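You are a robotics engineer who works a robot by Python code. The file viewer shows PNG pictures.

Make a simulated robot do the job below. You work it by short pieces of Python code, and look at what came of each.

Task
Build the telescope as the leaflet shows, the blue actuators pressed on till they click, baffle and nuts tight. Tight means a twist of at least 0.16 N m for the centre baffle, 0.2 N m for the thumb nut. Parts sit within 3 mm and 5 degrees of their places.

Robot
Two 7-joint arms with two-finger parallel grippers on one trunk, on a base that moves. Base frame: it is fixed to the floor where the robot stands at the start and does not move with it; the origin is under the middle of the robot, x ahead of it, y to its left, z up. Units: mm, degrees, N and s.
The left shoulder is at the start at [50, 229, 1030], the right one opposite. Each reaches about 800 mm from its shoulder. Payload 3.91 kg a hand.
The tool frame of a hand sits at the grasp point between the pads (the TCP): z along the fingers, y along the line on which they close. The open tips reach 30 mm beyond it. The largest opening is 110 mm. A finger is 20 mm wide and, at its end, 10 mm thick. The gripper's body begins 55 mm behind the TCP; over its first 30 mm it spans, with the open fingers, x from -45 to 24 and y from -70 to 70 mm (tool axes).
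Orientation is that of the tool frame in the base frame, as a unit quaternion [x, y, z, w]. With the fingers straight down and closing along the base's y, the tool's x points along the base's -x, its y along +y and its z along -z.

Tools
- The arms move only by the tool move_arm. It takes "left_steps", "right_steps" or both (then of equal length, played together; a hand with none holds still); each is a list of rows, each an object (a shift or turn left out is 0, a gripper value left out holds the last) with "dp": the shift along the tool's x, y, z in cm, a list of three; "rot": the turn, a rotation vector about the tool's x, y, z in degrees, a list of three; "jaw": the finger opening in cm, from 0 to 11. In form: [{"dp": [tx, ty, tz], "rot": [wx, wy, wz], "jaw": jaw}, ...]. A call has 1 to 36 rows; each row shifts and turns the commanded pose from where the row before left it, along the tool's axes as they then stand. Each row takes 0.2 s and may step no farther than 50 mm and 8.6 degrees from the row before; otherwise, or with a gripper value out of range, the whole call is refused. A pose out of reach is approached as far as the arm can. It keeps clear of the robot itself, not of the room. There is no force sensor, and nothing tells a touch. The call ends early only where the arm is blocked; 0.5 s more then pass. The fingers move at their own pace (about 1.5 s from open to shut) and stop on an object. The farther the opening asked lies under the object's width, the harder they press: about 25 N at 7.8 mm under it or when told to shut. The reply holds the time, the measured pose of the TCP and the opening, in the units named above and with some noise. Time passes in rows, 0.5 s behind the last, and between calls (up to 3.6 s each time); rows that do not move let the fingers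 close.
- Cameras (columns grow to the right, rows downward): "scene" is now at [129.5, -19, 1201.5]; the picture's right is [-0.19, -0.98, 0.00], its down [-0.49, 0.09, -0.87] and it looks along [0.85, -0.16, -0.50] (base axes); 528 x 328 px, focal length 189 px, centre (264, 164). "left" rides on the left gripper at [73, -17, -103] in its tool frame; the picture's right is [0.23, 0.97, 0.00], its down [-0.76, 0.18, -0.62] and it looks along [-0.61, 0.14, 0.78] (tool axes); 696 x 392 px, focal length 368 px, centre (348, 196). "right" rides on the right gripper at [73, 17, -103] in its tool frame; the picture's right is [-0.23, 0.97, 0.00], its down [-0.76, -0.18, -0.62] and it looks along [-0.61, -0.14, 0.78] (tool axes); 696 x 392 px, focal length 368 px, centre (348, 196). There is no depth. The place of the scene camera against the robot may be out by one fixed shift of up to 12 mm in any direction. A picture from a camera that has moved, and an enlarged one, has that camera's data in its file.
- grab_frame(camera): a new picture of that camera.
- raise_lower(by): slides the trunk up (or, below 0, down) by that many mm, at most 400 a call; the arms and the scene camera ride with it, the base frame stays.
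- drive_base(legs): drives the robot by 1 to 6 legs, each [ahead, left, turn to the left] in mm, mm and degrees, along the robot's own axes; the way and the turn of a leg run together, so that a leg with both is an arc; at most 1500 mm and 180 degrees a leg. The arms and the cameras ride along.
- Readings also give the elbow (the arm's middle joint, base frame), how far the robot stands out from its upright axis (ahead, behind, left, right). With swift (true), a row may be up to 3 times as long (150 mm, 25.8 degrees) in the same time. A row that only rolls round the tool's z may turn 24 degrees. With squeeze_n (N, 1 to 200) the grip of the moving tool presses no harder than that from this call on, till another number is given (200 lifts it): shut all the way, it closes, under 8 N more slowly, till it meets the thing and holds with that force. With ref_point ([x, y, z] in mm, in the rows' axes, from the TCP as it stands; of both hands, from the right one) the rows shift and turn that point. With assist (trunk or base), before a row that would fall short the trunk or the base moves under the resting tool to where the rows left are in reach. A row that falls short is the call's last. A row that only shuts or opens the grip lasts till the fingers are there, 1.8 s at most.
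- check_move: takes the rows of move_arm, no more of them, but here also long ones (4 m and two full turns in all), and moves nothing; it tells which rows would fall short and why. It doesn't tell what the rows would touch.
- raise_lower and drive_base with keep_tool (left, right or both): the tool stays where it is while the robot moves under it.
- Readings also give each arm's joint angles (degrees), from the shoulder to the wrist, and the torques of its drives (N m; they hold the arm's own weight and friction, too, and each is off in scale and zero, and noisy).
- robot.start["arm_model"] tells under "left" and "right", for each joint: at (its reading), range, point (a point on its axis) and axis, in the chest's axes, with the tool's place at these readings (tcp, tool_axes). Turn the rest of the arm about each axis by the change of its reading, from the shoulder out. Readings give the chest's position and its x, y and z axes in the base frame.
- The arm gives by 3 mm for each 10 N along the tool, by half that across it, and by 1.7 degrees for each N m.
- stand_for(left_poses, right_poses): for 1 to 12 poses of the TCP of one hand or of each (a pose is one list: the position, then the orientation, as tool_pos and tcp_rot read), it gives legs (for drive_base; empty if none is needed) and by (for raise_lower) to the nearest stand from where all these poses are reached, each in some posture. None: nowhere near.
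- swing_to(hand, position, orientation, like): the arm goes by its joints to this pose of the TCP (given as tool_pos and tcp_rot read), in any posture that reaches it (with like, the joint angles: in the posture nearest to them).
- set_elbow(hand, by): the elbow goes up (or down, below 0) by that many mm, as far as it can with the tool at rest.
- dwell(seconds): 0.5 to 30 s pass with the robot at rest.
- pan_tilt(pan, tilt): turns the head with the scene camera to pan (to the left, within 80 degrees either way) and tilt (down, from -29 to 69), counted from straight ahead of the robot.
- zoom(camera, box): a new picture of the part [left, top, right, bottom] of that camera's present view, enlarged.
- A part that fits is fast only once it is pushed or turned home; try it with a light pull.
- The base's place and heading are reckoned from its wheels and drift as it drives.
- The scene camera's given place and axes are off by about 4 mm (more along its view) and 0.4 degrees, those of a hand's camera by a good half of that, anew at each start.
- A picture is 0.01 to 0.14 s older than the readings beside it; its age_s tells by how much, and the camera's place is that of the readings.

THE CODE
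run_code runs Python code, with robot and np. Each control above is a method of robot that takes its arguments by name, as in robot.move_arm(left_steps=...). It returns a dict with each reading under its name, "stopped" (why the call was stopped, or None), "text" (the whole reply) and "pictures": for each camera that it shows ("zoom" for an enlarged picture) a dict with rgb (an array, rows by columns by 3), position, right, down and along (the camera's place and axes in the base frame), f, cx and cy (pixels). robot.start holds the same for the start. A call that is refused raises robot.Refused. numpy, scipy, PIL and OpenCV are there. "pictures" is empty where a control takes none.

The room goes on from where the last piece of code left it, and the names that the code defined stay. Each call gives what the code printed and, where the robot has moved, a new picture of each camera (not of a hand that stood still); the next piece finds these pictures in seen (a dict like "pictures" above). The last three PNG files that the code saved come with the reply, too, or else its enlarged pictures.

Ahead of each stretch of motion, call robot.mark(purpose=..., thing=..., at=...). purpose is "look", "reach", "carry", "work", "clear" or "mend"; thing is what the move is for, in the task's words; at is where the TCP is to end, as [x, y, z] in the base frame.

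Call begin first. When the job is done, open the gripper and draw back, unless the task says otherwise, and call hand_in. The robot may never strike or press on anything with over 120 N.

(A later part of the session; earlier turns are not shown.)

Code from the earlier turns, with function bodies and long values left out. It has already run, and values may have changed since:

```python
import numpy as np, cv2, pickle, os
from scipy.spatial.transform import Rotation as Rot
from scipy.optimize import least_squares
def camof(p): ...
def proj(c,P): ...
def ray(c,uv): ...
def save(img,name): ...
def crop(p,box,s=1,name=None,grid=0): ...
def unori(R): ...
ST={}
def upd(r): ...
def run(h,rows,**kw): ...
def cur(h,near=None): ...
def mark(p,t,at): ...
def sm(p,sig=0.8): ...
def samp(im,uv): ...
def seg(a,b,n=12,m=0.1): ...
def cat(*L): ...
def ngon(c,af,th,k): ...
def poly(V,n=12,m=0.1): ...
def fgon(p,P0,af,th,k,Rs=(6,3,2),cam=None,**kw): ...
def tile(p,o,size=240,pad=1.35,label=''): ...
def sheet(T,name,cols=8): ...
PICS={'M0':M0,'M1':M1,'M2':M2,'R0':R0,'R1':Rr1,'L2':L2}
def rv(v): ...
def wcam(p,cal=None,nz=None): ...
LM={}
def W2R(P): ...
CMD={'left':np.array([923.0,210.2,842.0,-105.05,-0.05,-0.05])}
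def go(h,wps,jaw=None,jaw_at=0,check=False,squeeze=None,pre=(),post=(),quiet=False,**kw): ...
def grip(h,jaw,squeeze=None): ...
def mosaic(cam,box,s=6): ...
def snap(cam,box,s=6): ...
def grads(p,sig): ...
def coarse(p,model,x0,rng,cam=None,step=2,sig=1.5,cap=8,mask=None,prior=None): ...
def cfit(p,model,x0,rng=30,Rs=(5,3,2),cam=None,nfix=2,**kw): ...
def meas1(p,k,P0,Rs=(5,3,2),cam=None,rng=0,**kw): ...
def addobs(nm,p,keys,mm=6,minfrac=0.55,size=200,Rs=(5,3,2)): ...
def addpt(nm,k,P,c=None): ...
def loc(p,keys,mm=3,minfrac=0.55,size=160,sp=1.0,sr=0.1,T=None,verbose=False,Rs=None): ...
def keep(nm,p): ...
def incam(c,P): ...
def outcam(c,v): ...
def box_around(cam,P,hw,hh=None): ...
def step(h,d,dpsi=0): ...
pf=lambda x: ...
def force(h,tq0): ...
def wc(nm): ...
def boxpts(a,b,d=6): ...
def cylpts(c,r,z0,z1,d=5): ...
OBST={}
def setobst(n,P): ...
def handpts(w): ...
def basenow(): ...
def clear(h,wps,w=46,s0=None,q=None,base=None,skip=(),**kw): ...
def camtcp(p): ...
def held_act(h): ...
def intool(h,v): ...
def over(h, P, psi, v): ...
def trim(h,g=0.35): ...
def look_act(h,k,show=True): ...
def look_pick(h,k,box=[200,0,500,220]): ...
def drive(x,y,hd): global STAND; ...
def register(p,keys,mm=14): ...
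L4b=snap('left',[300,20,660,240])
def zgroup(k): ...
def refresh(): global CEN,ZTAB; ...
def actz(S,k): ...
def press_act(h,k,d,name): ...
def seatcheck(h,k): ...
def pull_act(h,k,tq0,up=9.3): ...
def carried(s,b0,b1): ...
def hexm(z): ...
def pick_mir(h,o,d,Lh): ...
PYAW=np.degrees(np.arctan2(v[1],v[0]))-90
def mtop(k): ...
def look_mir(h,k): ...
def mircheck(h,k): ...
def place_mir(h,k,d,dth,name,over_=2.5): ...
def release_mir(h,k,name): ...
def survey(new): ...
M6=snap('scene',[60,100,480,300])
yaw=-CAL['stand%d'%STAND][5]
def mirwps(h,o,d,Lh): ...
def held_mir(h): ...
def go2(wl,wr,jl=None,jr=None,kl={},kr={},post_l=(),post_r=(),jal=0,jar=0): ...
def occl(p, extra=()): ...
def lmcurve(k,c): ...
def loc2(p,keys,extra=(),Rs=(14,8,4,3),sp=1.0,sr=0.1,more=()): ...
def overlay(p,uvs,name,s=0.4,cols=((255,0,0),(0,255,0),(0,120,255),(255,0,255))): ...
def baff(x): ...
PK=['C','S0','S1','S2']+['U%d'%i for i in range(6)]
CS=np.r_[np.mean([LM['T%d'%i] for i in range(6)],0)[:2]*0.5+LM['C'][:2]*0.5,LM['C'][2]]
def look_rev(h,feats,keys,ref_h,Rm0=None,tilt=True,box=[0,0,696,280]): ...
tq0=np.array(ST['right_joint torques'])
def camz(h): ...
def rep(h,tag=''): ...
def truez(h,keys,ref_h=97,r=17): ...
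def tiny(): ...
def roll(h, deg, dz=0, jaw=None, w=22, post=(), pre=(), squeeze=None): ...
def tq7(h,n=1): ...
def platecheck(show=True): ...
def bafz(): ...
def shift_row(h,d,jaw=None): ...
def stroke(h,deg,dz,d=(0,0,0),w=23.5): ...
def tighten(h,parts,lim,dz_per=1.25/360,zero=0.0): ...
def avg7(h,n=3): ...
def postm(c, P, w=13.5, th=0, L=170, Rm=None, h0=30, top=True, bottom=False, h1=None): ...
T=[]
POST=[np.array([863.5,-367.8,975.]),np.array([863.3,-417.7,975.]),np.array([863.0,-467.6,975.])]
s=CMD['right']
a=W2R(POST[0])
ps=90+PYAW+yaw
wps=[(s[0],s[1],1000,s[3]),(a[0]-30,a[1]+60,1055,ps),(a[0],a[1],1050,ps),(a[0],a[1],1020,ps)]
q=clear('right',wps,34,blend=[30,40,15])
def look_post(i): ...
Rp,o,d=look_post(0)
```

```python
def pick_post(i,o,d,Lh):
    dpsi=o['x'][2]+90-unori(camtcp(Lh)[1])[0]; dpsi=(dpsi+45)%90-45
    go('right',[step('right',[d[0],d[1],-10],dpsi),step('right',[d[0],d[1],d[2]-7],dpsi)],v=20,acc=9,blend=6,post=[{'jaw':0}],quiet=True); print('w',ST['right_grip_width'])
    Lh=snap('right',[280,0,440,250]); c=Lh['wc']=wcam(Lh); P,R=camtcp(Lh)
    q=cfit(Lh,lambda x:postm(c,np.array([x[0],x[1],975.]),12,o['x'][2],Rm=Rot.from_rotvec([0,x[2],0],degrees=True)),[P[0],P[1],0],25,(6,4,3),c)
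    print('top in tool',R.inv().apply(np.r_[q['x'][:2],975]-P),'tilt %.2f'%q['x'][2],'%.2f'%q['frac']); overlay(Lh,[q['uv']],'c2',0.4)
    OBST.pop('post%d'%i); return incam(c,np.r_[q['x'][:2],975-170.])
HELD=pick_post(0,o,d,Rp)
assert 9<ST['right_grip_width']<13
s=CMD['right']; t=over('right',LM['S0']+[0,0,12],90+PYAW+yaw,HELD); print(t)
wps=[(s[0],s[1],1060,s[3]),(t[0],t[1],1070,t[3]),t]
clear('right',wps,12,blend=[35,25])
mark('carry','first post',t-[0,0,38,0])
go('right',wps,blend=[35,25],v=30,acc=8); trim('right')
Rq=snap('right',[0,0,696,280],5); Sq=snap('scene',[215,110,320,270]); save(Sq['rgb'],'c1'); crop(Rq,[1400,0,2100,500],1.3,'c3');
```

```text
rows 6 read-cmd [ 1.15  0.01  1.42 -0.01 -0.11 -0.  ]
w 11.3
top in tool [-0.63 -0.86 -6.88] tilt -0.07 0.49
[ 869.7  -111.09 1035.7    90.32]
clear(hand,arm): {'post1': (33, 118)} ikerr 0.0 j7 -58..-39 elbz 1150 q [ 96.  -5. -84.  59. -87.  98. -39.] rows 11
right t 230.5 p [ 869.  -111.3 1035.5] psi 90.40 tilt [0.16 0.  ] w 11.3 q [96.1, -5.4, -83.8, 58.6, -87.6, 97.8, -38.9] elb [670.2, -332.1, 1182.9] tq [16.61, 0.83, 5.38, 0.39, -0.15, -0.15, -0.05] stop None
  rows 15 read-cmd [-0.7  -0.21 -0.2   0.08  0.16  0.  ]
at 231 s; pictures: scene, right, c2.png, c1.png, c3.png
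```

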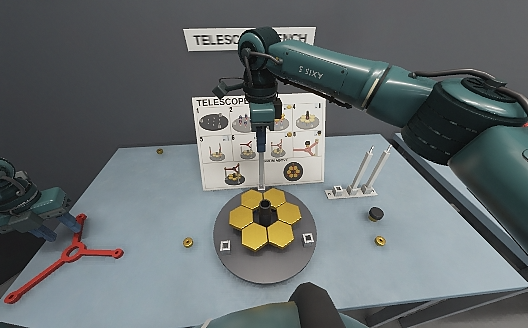

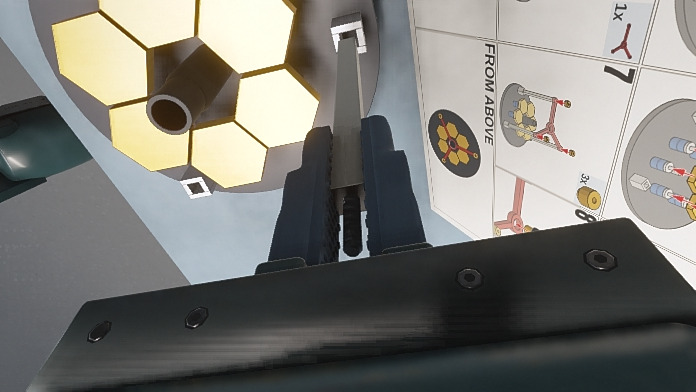

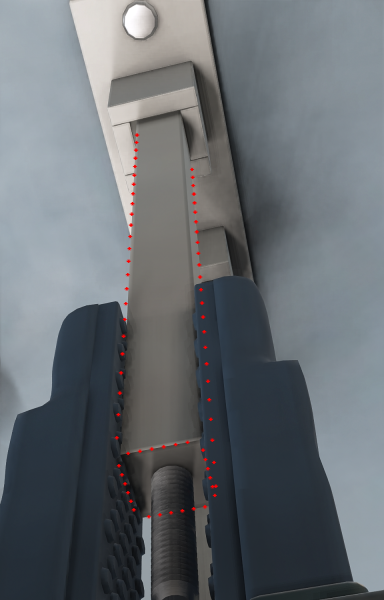

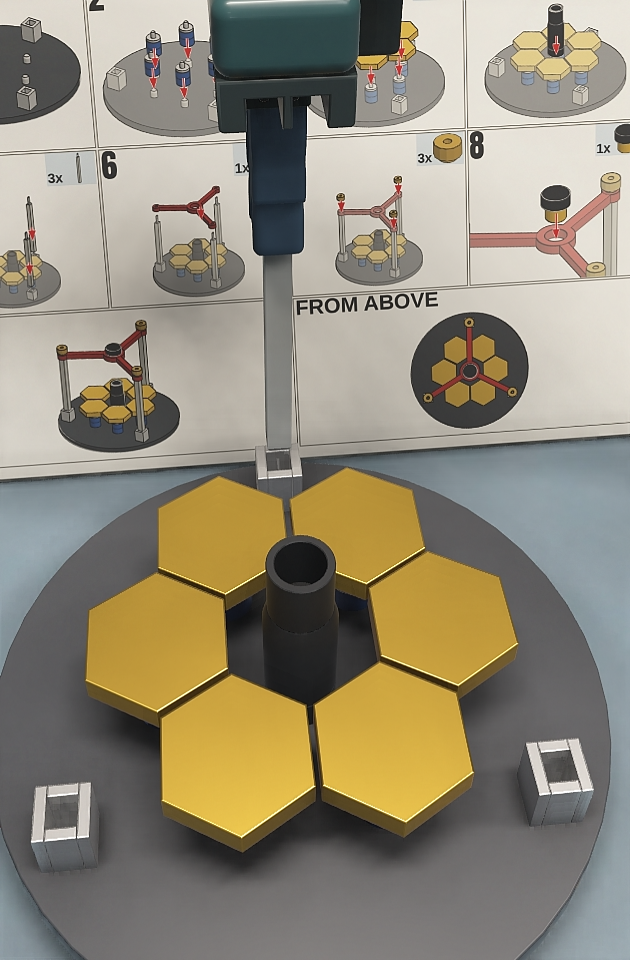

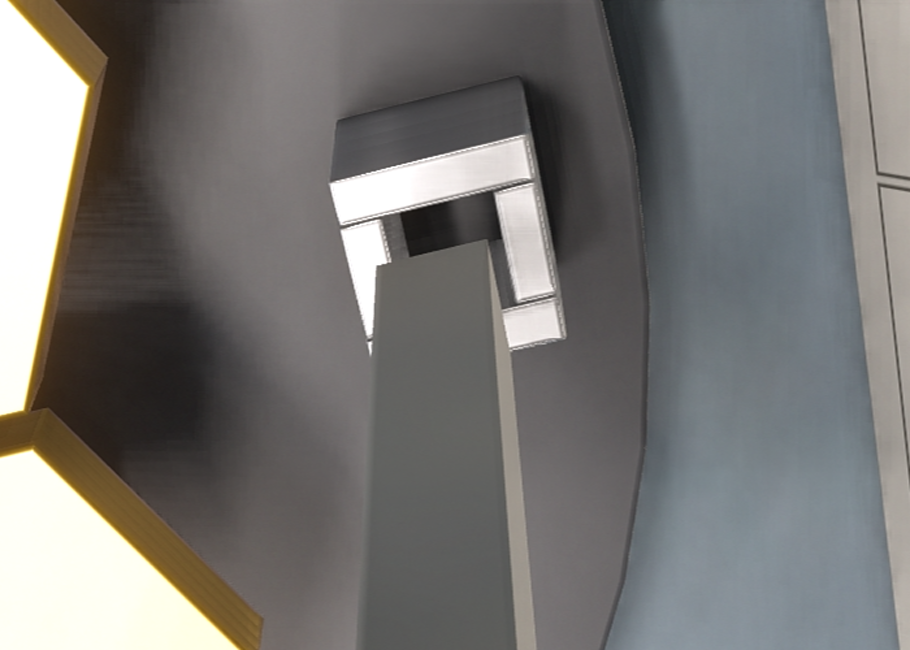

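```python
lib12=r'''
def esearch(p,c,P,T,R,mask=None,sig=0.8,minG=2.0):
    im=sm(p,sig); H,W=im.shape[:2]
    uv=proj(c,P); t=proj(c,P+0.05*T)-uv; t/=np.linalg.norm(t,axis=1,keepdims=True)+1e-12; n=np.stack([t[:,1],-t[:,0]],1)
    s=np.arange(-R-1,R+1.01,0.25); prof=samp(im,uv[:,None]+s[None,:,None]*n[:,None])
    g=np.linalg.norm(prof[:,4:]-prof[:,:-4],axis=2); sc=s[2:-2]
    j=np.argmax(g*np.exp(-0.5*(sc/(R*1.2))**2),1); ar=np.arange(len(j))
    for _ in range(6):
        jl=np.clip(j-1,0,len(sc)-1); jr=np.clip(j+1,0,len(sc)-1); j=np.where(g[ar,jl]>g[ar,j],jl,np.where(g[ar,jr]>g[ar,j],jr,j))
    off=np.array([(lambda w,ss:(w*ss).sum()/(w.sum()+1e-9))(np.clip(g[i,max(0,j[i]-5):j[i]+6]-0.6*g[i,j[i]],0,None),sc[max(0,j[i]-5):j[i]+6]) for i in ar])
    ok=(g[ar,j]>minG)&(j>0)&(j<len(sc)-1)&(uv[:,0]>R)&(uv[:,0]<W-R)&(uv[:,1]>R)&(uv[:,1]<H-R)
    if mask is not None: ok&=mask(uv)
    return uv+off[:,None]*n,n,ok,c['f']/((P-c['position'])@c['along'])
def mfit(V,x0,mms=(2,1,0.6,0.5),prior=None):
    # V: list of (picture, camera, model, mask); residuals in mm
    x=np.array(x0,float)
    for mm in mms:
        E=[]
        for p,c,m,mask in V:
            P,T=m(x); pp=c['f']/np.median((P-c['position'])@c['along']); E.append(esearch(p,c,P,T,max(2,int(round(mm*pp))),mask))
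        def f(x,split=False):
            r=[(((proj(c,m(x)[0])-e)*n).sum(1)/pp)[ok] for (p,c,m,_),(e,n,ok,pp) in zip(V,E)]
            if split: return r
            return np.concatenate(r+([np.tile(prior(x)*0.03,100)] if prior else []))
        x=least_squares(f,x,loss='cauchy',f_scale=max(0.12,mm/5)).x
    r=f(x,True)
    return dict(x=x,inl=[(int((abs(a)<0.25).sum()),len(e[2])) for a,e in zip(r,E)],uv=[proj(c,m(x)[0]) for p,c,m,_ in V],e=[e[0][e[2]] for e in E])
def hullmask(p,c,sets,grow=3,base=None):
    H,W=p['rgb'].shape[:2]; m=np.zeros((H,W),np.uint8)
    for S in sets: cv2.fillConvexPoly(m,cv2.convexHull(proj(c,S).astype(np.int32)),255)
    m=cv2.dilate(m,np.ones((2*grow+1,2*grow+1),np.uint8))
    f=lambda uv:m[np.clip(uv[:,1].astype(int),0,H-1),np.clip(uv[:,0].astype(int),0,W-1)]==0
    return f if base is None else (lambda uv:f(uv)&base(uv))
def shiftcam(c,d): q=camof(c); q['position']=c['position']-np.r_[d[:2],0]; return q
def patch(p,c,P,mm,uvs,size=450):
    uv=proj(c,P); h=mm*c['f']/((P-c['position'])@c['along']); k=size/(2*h)
    M=np.array([[k,0,size/2-k*uv[0]+0.5*k-0.5],[0,k,size/2-k*uv[1]+0.5*k-0.5]])
    return overlay({'rgb':cv2.warpAffine(p['rgb'],M,(size,size),flags=cv2.INTER_CUBIC)},[(u-uv)*k+size/2 for u in uvs],None,1)
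def postb(c,B,tx,ty,th,L=120):
    Rm=Rot.from_rotvec([tx,ty,0],degrees=True)
    return postm(c,np.array(B)+Rm.apply([0,0,L]),12,th,L,Rm,h0=0,top=False,bottom=True)
def look_ins(k,z0=None):
    Lh=snap('right',[0,0,696,280],5); c=loc(Lh,[x for x in PK if x not in('C',k)],minfrac=0.6); B0=outcam(c,HELD)
    if z0 is not None: B0[2]=z0
    S=snap('scene',box_around('scene',LM['C']+[0,0,40],75,85)); cs=loc(S,[x for x in PK if x not in('C',k)],mm=2.5,minfrac=0.7)
    hull=[boxpts(B0-[7,7,1],B0+[7,7,170],200)]; cams=[]; so=[]
    for p,cc in((Lh,c),(S,cs)):
        mk=hullmask(p,cc,hull,2,occl(p) if p is Lh else None)
        o=mfit([(p,cc,lambda x:poly(ngon(LM[k]+[x[0],x[1],0],21.9,PYAW,4),14,0.08),mk)],[0,0],(1.5,0.8,0.5)); print('  socket',p['cam'],o['x'],o['inl']); cams.append(shiftcam(cc,o['x'])); so.append(o['uv'][0])
    c,cs=cams
    V=[(Lh,c,lambda x:postb(c,x[:3],x[3],x[4],x[5]),occl(Lh)),(S,cs,lambda x:postb(cs,x[:3],x[3],x[4],x[5]),None)]
    o=mfit(V,np.r_[B0,0,0,PYAW],(2,1.2,0.7,0.5),prior=lambda x:np.r_[(x[2]-B0[2])/4,x[3:5]/1,(x[5]-PYAW)/0.3])
    x=o['x']; print('to socket',LM[k]-x[:3],'tilt',x[3:5],'yaw %.2f'%(x[5]-PYAW),o['inl'],'held says',LM[k]-B0)
    save(np.hstack([patch(Lh,c,LM[k]+[0,0,8],22,[so[0],o['uv'][0]]),patch(S,cs,LM[k]+[0,0,8],22,[so[1],o['uv'][1]])]),'c1')
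    return x,c
'''
open('/workdir/lib12.py','w').write(lib12); exec(lib12)
x,c=look_ins('S0')
```

```text
right nz [-0.63 -0.38  2.43 -0.04  0.07  0.13] {'S2': 1.4, 'U2': 0.3, 'U3': 1.2, 'U4': 0.8, 'U5': 0.6}
scene nz [-0.11 -0.06 -0.13 -0.    0.   -0.01] {'S1': 0.2, 'S2': 0.4, 'U0': 0.1, 'U1': 0.2, 'U2': 0.3, 'U3': 0.2, 'U4': 0.2, 'U5': 0.1}
  socket right [ 0.22 -0.23] [(29, 56)]
  socket scene [-0.31 -0.37] [(30, 56)]
to socket [  1.35  -0.13 -15.55] tilt [0.36 0.22] yaw -0.09 [(44, 68), (59, 68)] held says [  1.28   1.   -13.3 ]
at 231 s; pictures: c1.png
```

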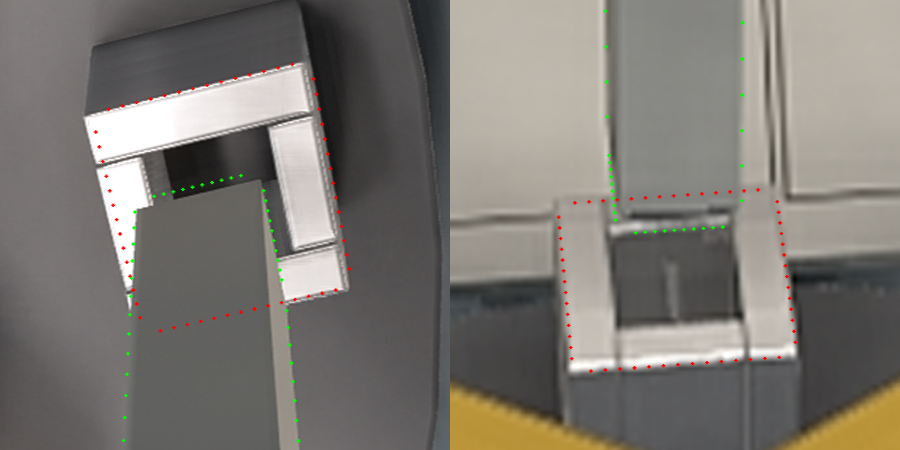

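```python
bx=box_around('scene',LM['S0']+[0,0,12],12,12); p=robot.zoom(camera='scene',box=[float(v) for v in bx])['pictures']['zoom']
bx=box_around('right',LM['S0']+[0,0,8],26,26); p2=robot.zoom(camera='right',box=[float(max(v,0)) for v in bx])['pictures']['zoom']
save(np.hstack([cv2.resize(p['rgb'][:,100:428],(700,700),interpolation=cv2.INTER_CUBIC),cv2.resize(p2['rgb'][:,152:544],(700,700),interpolation=cv2.INTER_CUBIC)]),'c1'); print(p['f'],p2['f'])
```

```text
2582.3 2774.4
at 231 s; pictures: c1.png
```

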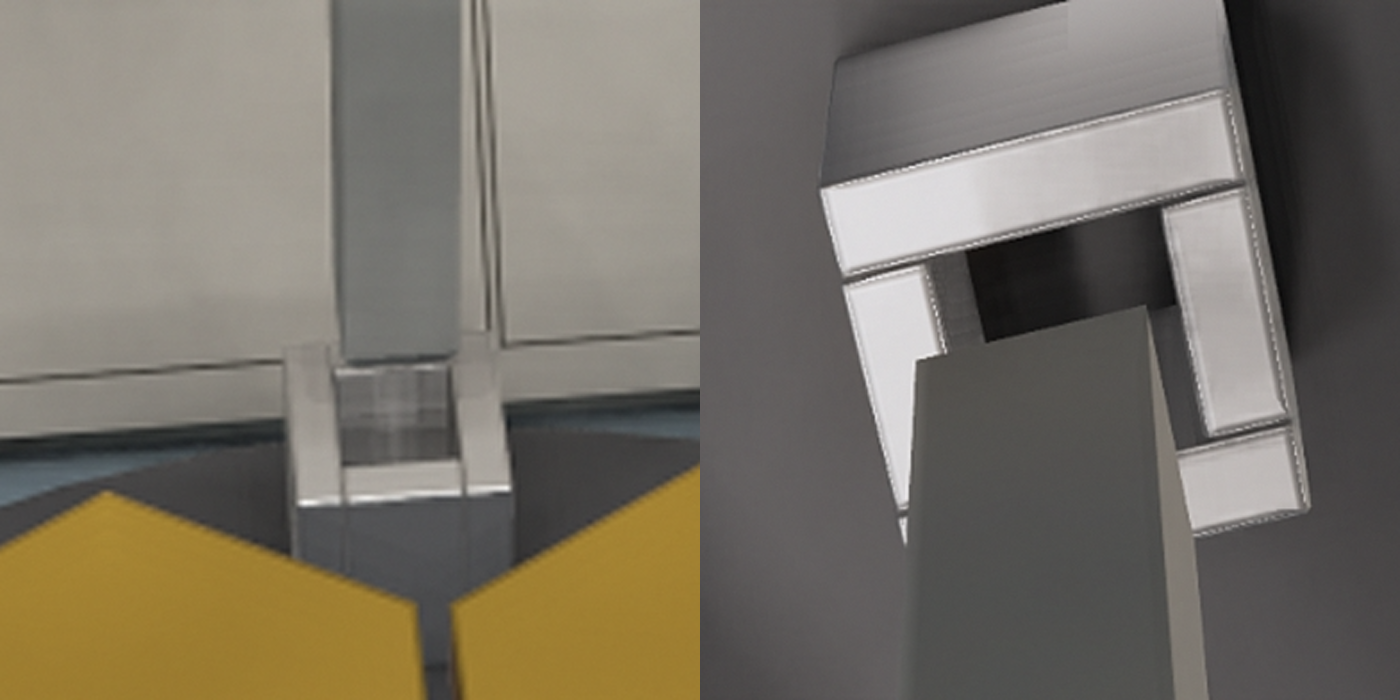

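```python
s_=open('/workdir/lib12.py').read()
s_=s_.replace("lambda x:poly(ngon(LM[k]+[x[0],x[1],0],21.9,PYAW,4),14,0.08),mk)],[0,0],(1.5,0.8,0.5))","lambda x:poly(ngon(LM[k]+[x[0],x[1],0],x[2],PYAW,4),14,0.08),mk)],[0,0,22.2],(1.8,1.2,0.8,0.5),prior=lambda x:np.array([(x[2]-22.2)/0.4]))")
open('/workdir/lib12.py','w').write(s_); exec(s_)
x,c=look_ins('S0',LM['S0'][2]+18.5)
```

```text
right nz [-0.62 -0.39  2.45 -0.04  0.07  0.13] {'S2': 1.4, 'U2': 0.3, 'U3': 1.2, 'U4': 0.8, 'U5': 0.6}
scene nz [-0.11 -0.06 -0.13 -0.    0.   -0.01] {'S1': 0.2, 'S2': 0.4, 'U0': 0.1, 'U1': 0.2, 'U2': 0.3, 'U3': 0.2, 'U4': 0.2, 'U5': 0.1}
  socket right [-0.15 -0.56 22.55] [(36, 56)]
  socket scene [-0.12 -0.28 22.29] [(35, 56)]
to socket [  0.99  -0.01 -16.59] tilt [0.37 0.17] yaw -0.02 [(53, 68), (57, 68)] held says [  1.27   1.   -18.5 ]
at 231 s; pictures: c1.png
```

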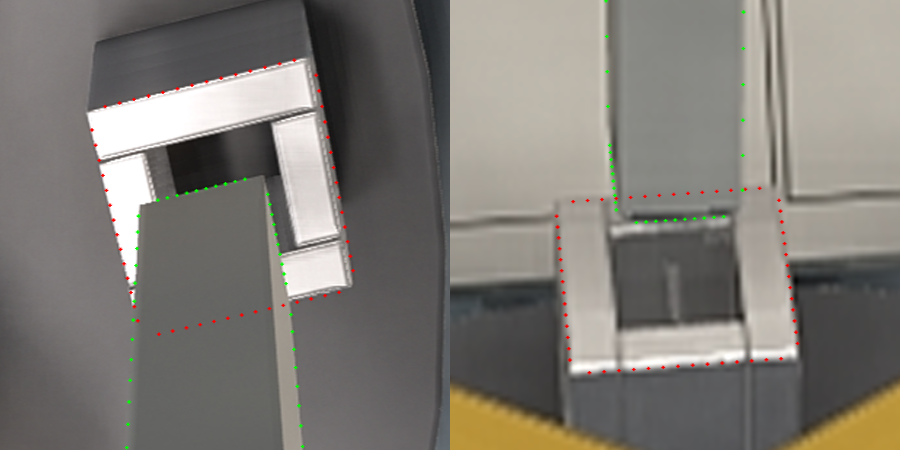

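```python
HELD=incam(c,x[:3]); d=LM['S0']-x[:3]
go('right',[step('right',[d[0],d[1],-5]),step('right',[d[0],d[1],d[2]+3])],v=6,acc=3,blend=3,quiet=True)
x,c=look_ins('S0')
```

```text
rows 4 read-cmd [-0.04  0.27 -0.64  0.05  0.11  0.  ]
right nz [-0.17 -1.16  0.26 -0.05  0.01  0.18] {'S2': 1.3, 'U2': 0.9, 'U3': 1.2, 'U4': 1.1, 'U5': 0.7}
scene nz [-0.06 -0.02 -0.11 -0.    0.   -0.01] {'S1': 0.2, 'S2': 0.4, 'U0': 0.1, 'U1': 0.1, 'U2': 0.3, 'U3': 0.2, 'U4': 0.2, 'U5': 0.1}
  socket right [-0.34 -0.44 22.34] [(31, 56)]
  socket scene [-0.15 -0.29 22.28] [(38, 56)]
to socket [-0.07 -0.3   0.24] tilt [0.51 0.08] yaw -0.06 [(56, 68), (55, 68)] held says [ 0.41  0.37 -1.84]
at 232 s; pictures: scene, right, c1.png
```

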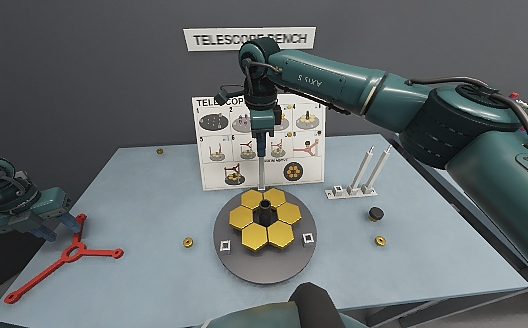

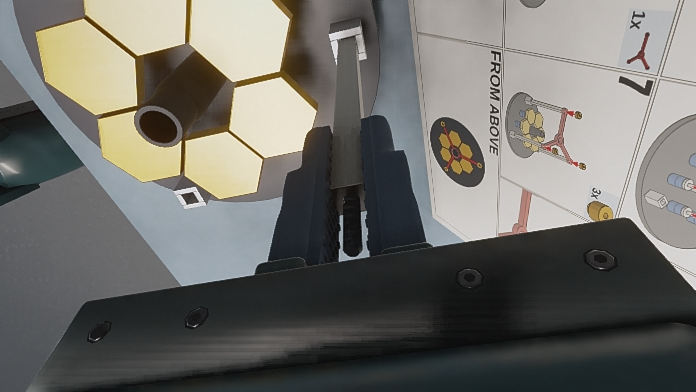

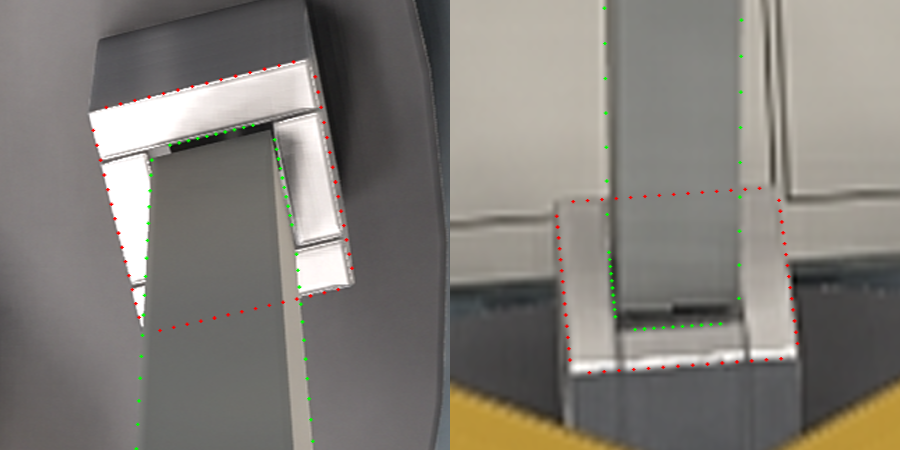

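```python
def insert_post(k,dxy,gap,name):
    global tq0
    tq0=np.array(ST['right_joint torques']); z0=camz('right'); c0=CMD['right'][2]
    go('right',[step('right',[dxy[0],dxy[1],-0.5]),step('right',[dxy[0],dxy[1],-gap-5])],v=3,acc=1.5,blend=0.5,quiet=True)
    lag=(camz('right')-z0)-(CMD['right'][2]-c0); F=force('right',tq0); print('  lag %.1f'%lag,'F',F)
    if lag>3 or F[2]<-7: return False
    go('right',[step('right',[0,0,-24])],v=7,acc=3.5,quiet=True)
    lag=(camz('right')-z0)-(CMD['right'][2]-c0); print('  depth %.1f lag %.1f'%(z0-camz('right')-gap,lag),'F',force('right',tq0)); return True
def postnow(k,z0=None,show=True):
    S=snap('scene',box_around('scene',LM['C']+[0,0,60],95,100)); cs=loc(S,[x for x in PK if x not in('C',k)],mm=2.5,minfrac=0.7)
    if show: save(S['rgb'][::2,::2],'c1')
    return S
ok=insert_post('S0',(-0.05,-0.3),2.8,'first post'); print(ok); S=postnow('S0')
```

```text
rows 4 read-cmd [-0.89  0.37  1.36 -0.03  0.19 -0.08]
  lag 0.1 F [-0.5  -1.19 -0.25]
  rows 5 read-cmd [ 0.21  0.67  5.66 -0.03  0.02  0.08]
  depth 22.5 lag 6.5 F [ 1.5   0.13 -8.31]
True
scene nz [-0.08 -0.05 -0.1  -0.    0.01 -0.  ] {'S1': 0.1, 'S2': 0.4, 'U0': 0.1, 'U1': 0.1, 'U2': 0.2, 'U3': 0.1, 'U4': 0.2, 'U5': 0.1}
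at 234 s; pictures: scene, right, c1.png
```

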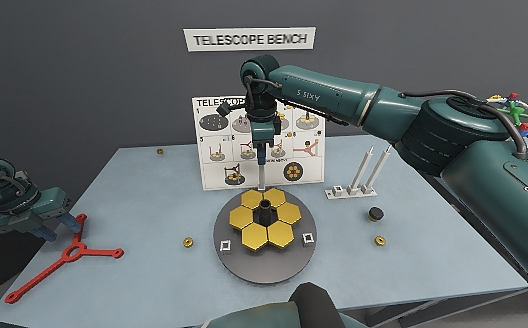

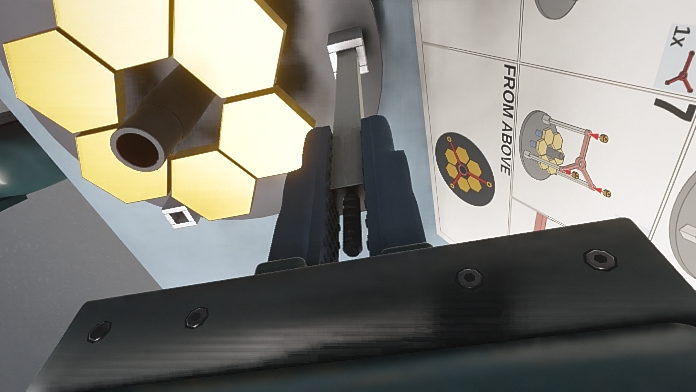

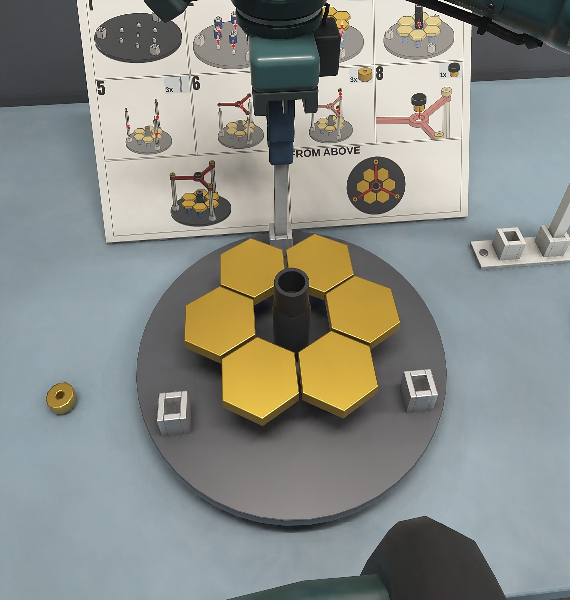

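```python
setobst('pS0',cylpts(LM['S0'],8,860,1029))
s=CMD['right']; a=W2R(POST[1])
wps=[(s[0],s[1],1085,ps),(a[0],a[1],1060,ps),(a[0],a[1],1020,ps)]
q=clear('right',wps,34,blend=[20,25])
mark('clear','first post',[s[0],s[1],1085]); run('right',[{'jaw':3.4}])
mark('reach','second post',[a[0],a[1],968])
go('right',wps,blend=[20,25],quiet=True); trim('right')
def postpose(S,k,z=1004.5):
    cs=S['wc']; u=ray(cs,proj(cs,LM[k]))[:2]; u/=np.linalg.norm(u); n=np.array([-u[1],u[0]])
    def m(x):
        top=np.r_[LM[k][:2]+n*x[0],x[1]]; return postm(cs,top,12,PYAW,x[1]-LM[k][2],Rot.from_rotvec(np.r_[-u*x[2],0],degrees=True),h0=4)
    o=cfit(S,m,[0,z,0],8,(3,2),cs); print(k,'top side offset %.2f z %.2f tilt %.2f frac %.2f'%(*o['x'],o['frac'])); return o
S=postnow('S0',show=False); o0=postpose(S,'S0'); sheet([tile(S,o0,500)],'c2')
Rp,o,d=look_post(1)
```

```text
clear(hand,arm): {'post1': (9, 999), 'post2': (35, 999), 'pS0': (7, 108)} ikerr 0.0 j7 -65..-38 elbz 1166 q [ 93.  34. -84.  72. -90.  98. -65.] rows 13
  rows 13 read-cmd [-0.01  1.26  2.8   0.17 -0.24 -0.08]
scene nz [-0.14  0.01 -0.09 -0.    0.01 -0.  ] {'S1': 0.2, 'S2': 0.4, 'U0': 0.1, 'U1': 0.1, 'U2': 0.3, 'U3': 0.2, 'U4': 0.2, 'U5': 0.1}
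S0 top side offset -0.24 z 1002.72 tilt -0.01 frac 0.81
post [ 863.79 -418.     -0.8 ] 0.83 part-tcp [  2.49   0.66 -46.14] psi (np.float64(89.95364092467446), array([-0.17, -0.  ]))
at 238 s; pictures: scene, right, c2.png, c1.png
```

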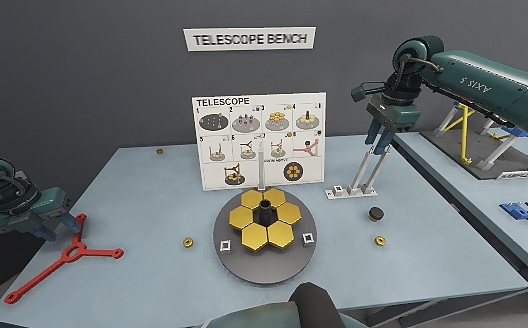

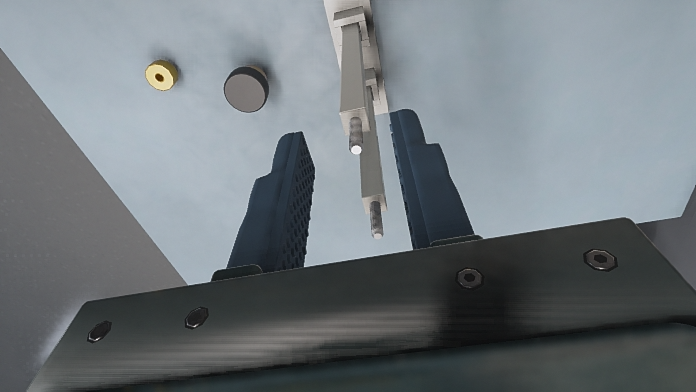

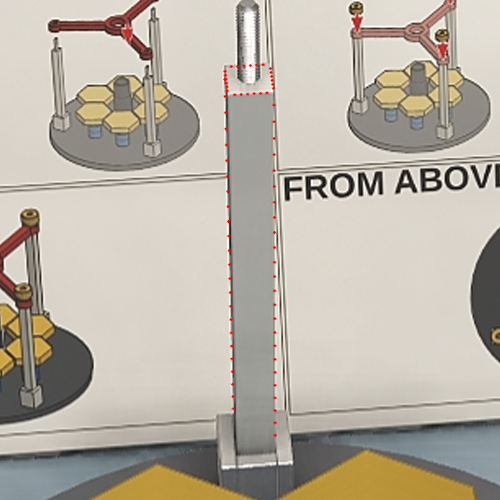

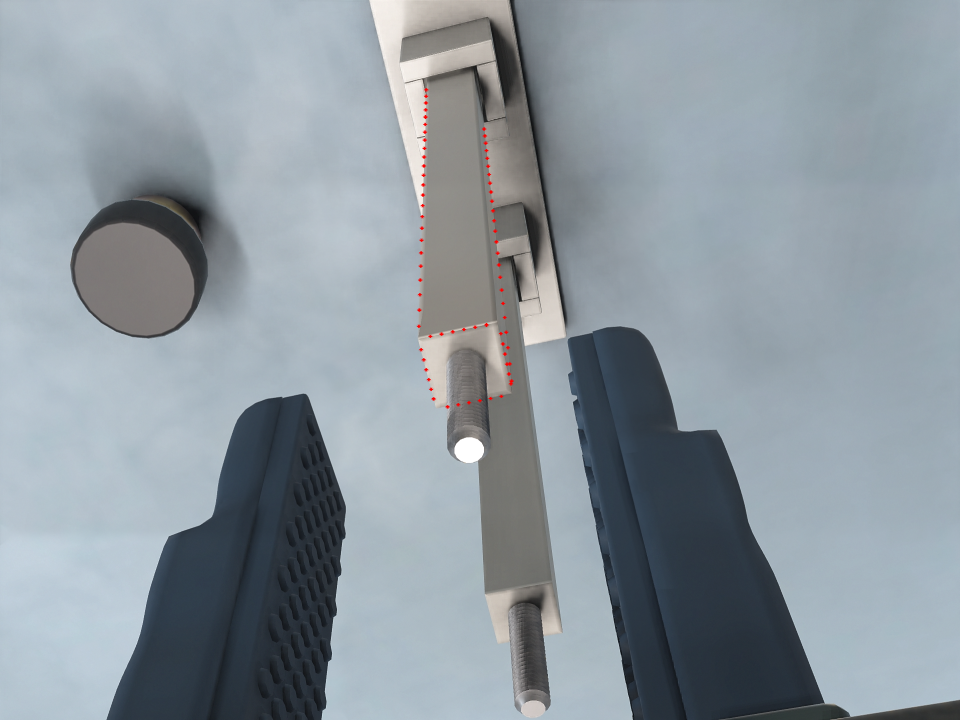

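```python
_hp=handpts; EXTRA=[np.zeros((0,3))]
def handpts(w): return np.vstack([_hp(w),EXTRA[0]])
o['x'][2]=PYAW
def pick_post(i,o,d,Lh):
    go('right',[step('right',[d[0],d[1],-10]),step('right',[d[0],d[1],d[2]-7])],v=20,acc=9,blend=6,post=[{'jaw':0}],quiet=True); print('w',ST['right_grip_width'])
    Lh=snap('right',[280,0,440,250]); c=Lh['wc']=wcam(Lh); P,R=camtcp(Lh)
    q=mfit([(Lh,c,lambda x:postm(c,np.array([x[0],x[1],975.]),12,PYAW,Rm=Rot.from_rotvec([0,x[2],0],degrees=True)),lambda uv:uv[:,1]<(125 if 0 else 1e4))],[P[0],P[1],0],(2,1,0.6,0.4))
    print('top in tool',R.inv().apply(np.r_[q['x'][:2],975]-P),'tilt %.2f'%q['x'][2],q['inl'])
    OBST.pop('post%d'%i); return incam(c,P+R.apply([R.inv().apply(np.r_[q['x'][:2],975]-P)[0],0,P[2]-810.]))
HELD=pick_post(1,o,d,Rp)
assert 9<ST['right_grip_width']<13
EXTRA[0]=boxpts((-6,-6,0),(6,6,158),6)
s=CMD['right']; t=over('right',LM['S1']+[0,0,6],90+PYAW+yaw,HELD); print(t)
wps=[(s[0],s[1],1055,s[3]),(690,-250,1075,s[3]),(t[0],t[1],1075,t[3]),t]
clear('right',wps,12,blend=[35,90,22])
mark('carry','second post',t-[0,0,30,0])
go('right',wps,blend=[35,90,22],v=34,acc=8); trim('right')
x,c=look_ins('S1')
```

```text
rows 5 read-cmd [-0.5   1.76  0.96  0.11 -0.16  0.11]
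w 11.3
top in tool [-0.5   0.05 -7.95] tilt 0.18 [(52, 72)]
[ 696.15  -12.14 1023.62   90.32]
clear(hand,arm): {'post2': (33, 119), 'S1': (2, 999), 'mT4': (39, 999), 'mT3': (30, 999), 'mT1': (30, 999), 'mT2': (30, 999), 'baf': (39, 999)} ikerr 0.0 j7 -64..-2 elbz 1148 q [ 99.  -9. -86.  92. -81.  92.  -2.] rows 17
right t 244.4 p [ 695.8  -12.3 1023.5] psi 90.49 tilt [-0.16 -0.16] w 11.3 q [100.9, -9.0, -87.7, 91.9, -79.4, 90.4, -2.2] elb [665.0, -311.1, 1210.6] tq [12.09, 1.44, 5.69, -0.23, -0.05, -0.22, 0.03] stop None
  rows 21 read-cmd [-0.35 -0.16 -0.12  0.17 -0.16 -0.16]
right nz [ 0.66 -1.52  0.1  -0.01  0.11  0.18] {'S0': 2.5, 'U0': 0.5, 'U1': 0.5, 'U5': 0.9}
scene nz [-0.23 -0.18 -0.2  -0.   -0.01  0.02] {'S0': 0.5, 'S2': 0.4, 'U0': 0.4, 'U1': 0.5, 'U2': 0.6, 'U3': 0.6, 'U4': 0.2, 'U5': 0.4}
  socket right [-0.34 -0.15 21.75] [(40, 56)]
  socket scene [-0.11  0.05 22.1 ] [(40, 56)]
Traceback (most recent call last):
  File "code110", line 18, in <module>
    x,c=look_ins('S1')
        ~~~~~~~~^^^^^^
  File "code101", line 13, in postm
    A,T=cat(*Ls); return Rm.apply(A)+P,Rm.apply(T)
        ~~~^^^^^
ValueError: need at least one array to concatenate
at 244 s; pictures: scene, right, 2701_zoom.png, 2702_zoom.png, 2703_zoom.png
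```

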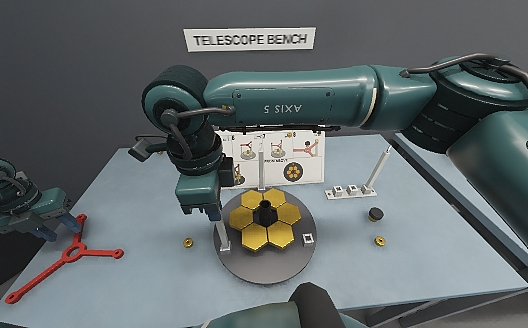

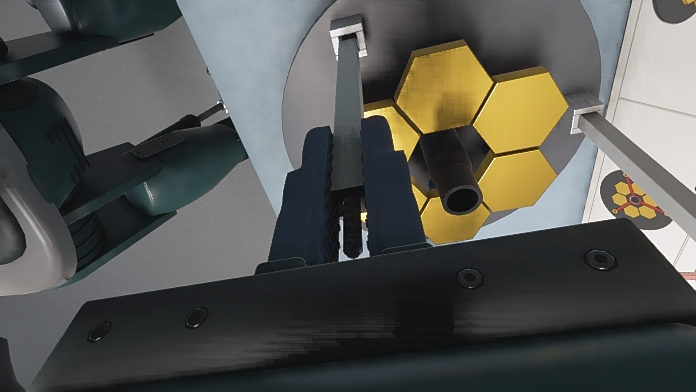

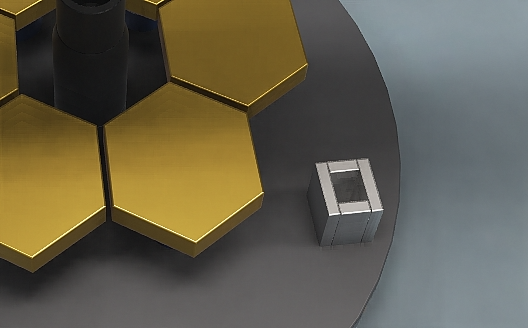

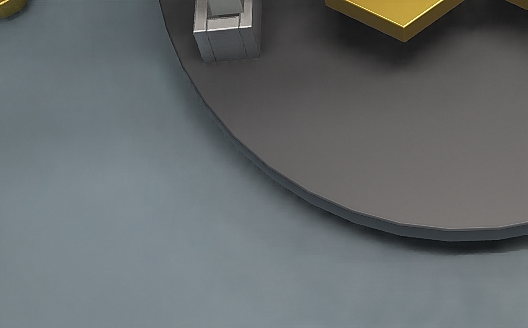

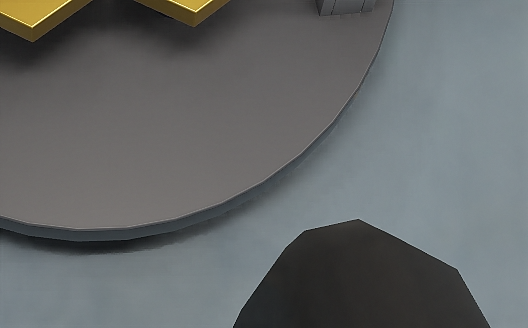

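```python
s_=open('/workdir/lib12.py').read()
s_=s_[:s_.index('def postb')]+r'''
def postb(c,B0,L=120,bottom=False):
    A,T=postm(c,np.array(B0)+[0,0,L],12,PYAW,L,None,h0=2,top=False,bottom=bottom); A=A-B0
    return lambda x:(A@rv([x[2],x[3],0]).T+B0+[x[0],x[1],0],T)
def look_ins(k,z0=None):
    Lh=snap('right',[0,0,696,280],5); c=loc(Lh,[x for x in PK if x not in('C',k)],minfrac=0.6); B0=outcam(c,HELD)
    if z0 is not None: B0[2]=z0
    S=snap('scene',box_around('scene',LM['C']+[0,0,40],75,85)); cs=loc(S,[x for x in PK if x not in('C',k)],mm=2.5,minfrac=0.7)
    hull=[boxpts(B0-[7,7,1],B0+[7,7,170],200)]; cams=[]; so=[]
    for p,cc in((Lh,c),(S,cs)):
        mk=hullmask(p,cc,hull,2,occl(p) if p is Lh else None)
        o=mfit([(p,cc,lambda x:poly(ngon(LM[k]+[x[0],x[1],0],x[2],PYAW,4),14,0.08),mk)],[0,0,22.2],(1.8,1.2,0.8,0.5),prior=lambda x:np.array([(x[2]-22.2)/0.4])); print('  socket',p['cam'],o['x'],o['inl']); cams.append(shiftcam(cc,o['x'])); so.append(o['uv'][0])
    c,cs=cams; P,R=camtcp(Lh)
    ms=hullmask(S,cs,[R.apply(boxpts((-26,-70,-100),(24,70,-55),200))+P,R.apply(boxpts((-10,-24,-55),(10,24,30),200))+P])
    V=[(Lh,c,postb(c,B0),occl(Lh)),(S,cs,postb(cs,B0,90),ms)]
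    o=mfit(V,np.zeros(4),(3,2,1.2,0.7,0.5),prior=lambda x:x[2:4]/1)
    x=np.r_[B0+[o['x'][0],o['x'][1],0],o['x'][2:]]; print('to socket',LM[k]-x[:3],'tilt',x[3:5],o['inl'],'held says',LM[k]-B0)
    bh=proj(c,ngon(x[:3],12,PYAW,4)); bs=proj(cs,ngon(x[:3],12,PYAW,4))
    save(np.hstack([patch(Lh,c,LM[k]+[0,0,12],25,[so[0],o['uv'][0],bh]),patch(S,cs,LM[k]+[0,0,12],25,[so[1],o['uv'][1],bs])]),'c1')
    return x,c
'''
open('/workdir/lib12.py','w').write(s_); exec(s_)
PK=[k for k in PK if k!='S0']
x,c=look_ins('S1')
```

```text
right nz [ 0.37 -1.27  0.08 -0.03  0.    0.11] {'U0': 0.4, 'U1': 0.8, 'U5': 0.7}
scene nz [-0.25 -0.08 -0.23 -0.01 -0.02  0.01] {'S2': 0.5, 'U0': 0.3, 'U1': 0.4, 'U2': 0.6, 'U3': 0.6, 'U4': 0.2, 'U5': 0.3}
  socket right [-0.21 -0.01 21.75] [(40, 56)]
  socket scene [-0.08  0.04 22.1 ] [(40, 56)]
to socket [ 0.37  2.29 -5.95] tilt [-0.02 -0.11] [(41, 48), (41, 48)] held says [ 0.43  2.75 -5.95]
at 244 s; pictures: c1.png
```

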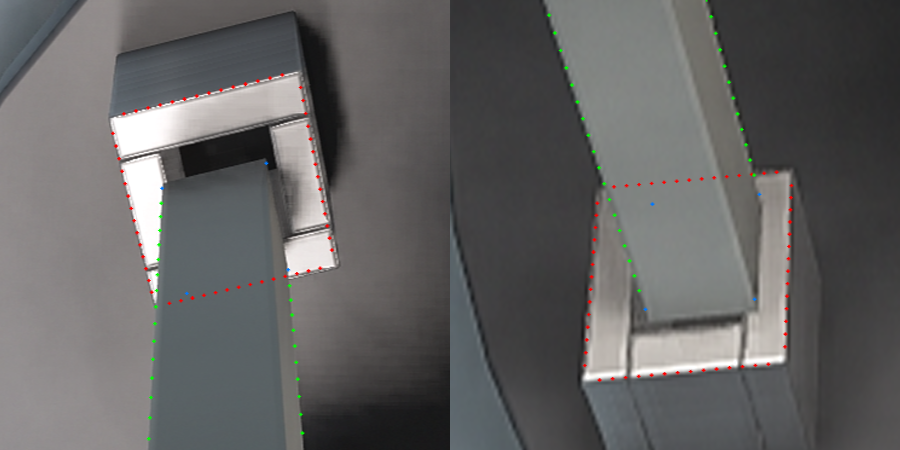

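```python
HELD=incam(c,x[:3]-[0,0,1.2])
go('right',[step('right',[0.55,2.3,-2.5])],v=3,acc=2,quiet=True)
x,c=look_ins('S1')
```

```text
rows 2 read-cmd [-0.48 -2.2   2.92  0.11 -0.59 -0.11]
right nz [-0.56 -1.46  0.05  0.01  0.01 -0.03] {'U0': 0.1, 'U1': 1.0, 'U4': 1.5, 'U5': 1.2}
scene nz [-0.37 -0.07 -0.16 -0.01 -0.01  0.01] {'S2': 0.5, 'U0': 0.4, 'U1': 0.4, 'U2': 0.7, 'U3': 0.6, 'U4': 0.1, 'U5': 0.3}
  socket right [-0.26  0.09 21.77] [(38, 56)]
  socket scene [-0.1   0.06 22.09] [(40, 56)]
to socket [ 0.41  2.24 -4.93] tilt [-0.5  -0.14] [(41, 48), (42, 48)] held says [ 0.72  1.95 -4.93]
at 245 s; pictures: scene, c1.png
```

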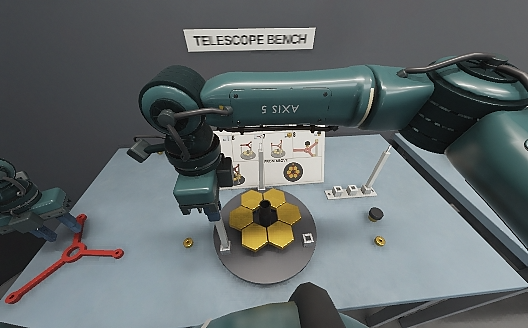

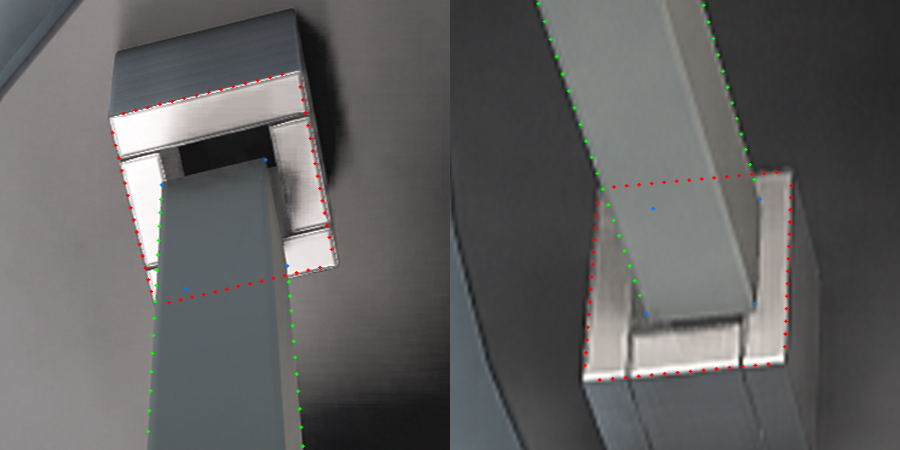

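```python
mark('mend','second post, its tip on the socket rim',step('right',[0,0,4.5]))
go('right',[step('right',[0,0,4.5])],v=3,acc=2,quiet=True)
x,c=look_ins('S1')
```

```text
rows 3 read-cmd [ 0.32  0.6   0.82 -0.05  0.14 -0.02]
right nz [ 0.35 -0.36 -0.99  0.03  0.02  0.11] {'U0': 0.4, 'U1': 0.6, 'U5': 0.8}
scene nz [-0.23 -0.04 -0.29 -0.   -0.01  0.01] {'S2': 0.6, 'U0': 0.3, 'U1': 0.4, 'U2': 0.7, 'U3': 0.5, 'U4': 0.1, 'U5': 0.3}
  socket right [-0.15 -0.13 22.23] [(36, 56)]
  socket scene [-0.09  0.05 22.09] [(36, 56)]
to socket [-0.14 -0.31 -6.57] tilt [ 0.03 -0.04] [(41, 48), (44, 48)] held says [-0.08 -1.28 -6.57]
at 246 s; pictures: scene, c1.png
```

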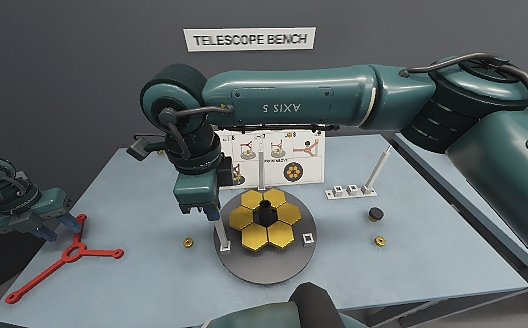

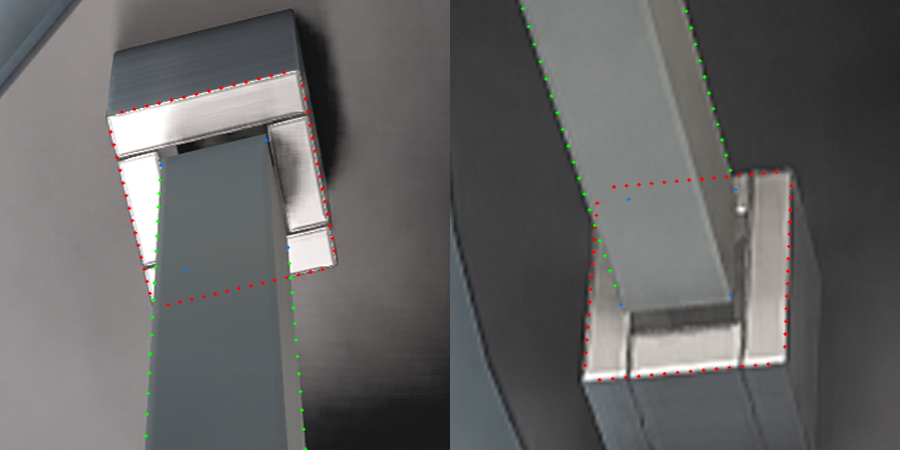

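```python
def insert_post(k,dxy,gap,name):
    global tq0
    tq0=np.array(ST['right_joint torques']); z0=camz('right'); c0=CMD['right'][2]
    go('right',[step('right',[dxy[0],dxy[1],-0.5]),step('right',[dxy[0],dxy[1],-gap-3])],v=3.5,acc=1.7,blend=0.5,quiet=True)
    lag=(camz('right')-z0)-(CMD['right'][2]-c0); F=force('right',tq0); print('  lag %.1f'%lag,'F',F)
    if lag>3 or F[2]<-7: return False
    go('right',[step('right',[0,0,-23])],v=7,acc=3.5,quiet=True)
    lag=(camz('right')-z0)-(CMD['right'][2]-c0); print('  depth %.1f lag %.1f'%(z0-camz('right')-gap,lag),'F',force('right',tq0)); return True
mark('carry','second post',step('right',[0,0,-29]))
ok=insert_post('S1',(-0.1,-0.25),6.5,'second post'); print(ok); tiny()
```

```text
rows 4 read-cmd [ 0.32 -0.65  1.62 -0.05  0.14 -0.02]
  lag 0.6 F [-0.11  2.35 -1.9 ]
  rows 5 read-cmd [ 0.32 -0.85  3.22 -0.05  0.22 -0.1 ]
  depth 24.8 lag 1.2 F [-0.51  1.71 -8.78]
True
at 248 s; pictures: scene, right, c1.png
```

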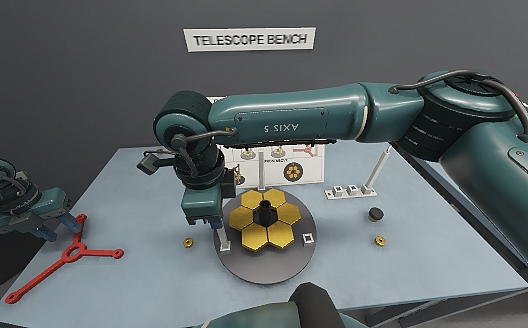

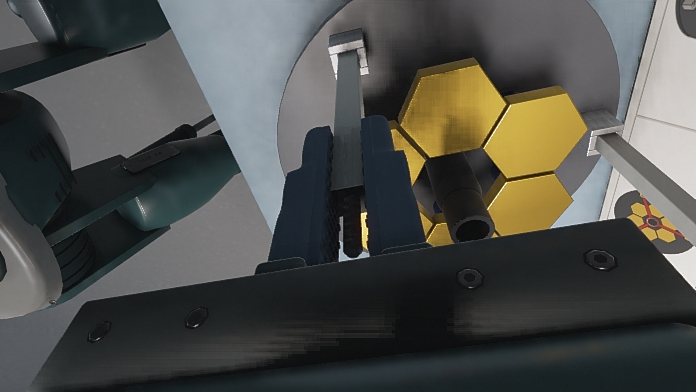

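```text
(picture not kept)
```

```python
setobst('pS1',cylpts(LM['S1'],8,860,1029)); EXTRA[0]=np.zeros((0,3)); PK=[k for k in PK if k!='S1']
s=CMD['right']; a=W2R(POST[2])
wps=[(s[0],s[1],1085,ps),(a[0],a[1],1065,ps),(a[0],a[1],1020,ps)]
q=clear('right',wps,34,blend=[20,30])
mark('clear','second post',[s[0],s[1],1085]); run('right',[{'jaw':3.4}])
mark('reach','third post',[a[0],a[1],968])
go('right',wps,blend=[20,30],quiet=True); trim('right')
S=postnow('S1',show=False); o0=postpose(S,'S0',1003); o1=postpose(S,'S1',1003); sheet([tile(S,o0,400),tile(S,o1,400)],'c2')
Rp,o,d=look_post(2)
```

```text
clear(hand,arm): {'post2': (9, 999), 'pS1': (8, 113)} ikerr 0.0 j7 -72..-2 elbz 1176 q [ 95.  37. -88.  68. -88.  96. -72.] rows 17
  rows 17 read-cmd [ 1.34 -0.84 -0.7   0.    0.16 -0.16]
scene nz [-0.06 -0.03 -0.12 -0.01 -0.    0.  ] {'S2': 0.3, 'U0': 0.1, 'U1': 0.2, 'U2': 0.2, 'U3': 0.2, 'U4': 0.2, 'U5': 0.2}
S0 top side offset -0.27 z 1002.73 tilt -0.04 frac 0.79
S1 top side offset -0.03 z 1002.85 tilt 0.01 frac 0.89
post [ 863.05 -467.35   -0.89] 0.88 part-tcp [  0.04   2.65 -44.84] psi (np.float64(89.92348435904769), array([ 0.15, -0.01]))
at 253 s; pictures: scene, right, c2.png, c1.png
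```

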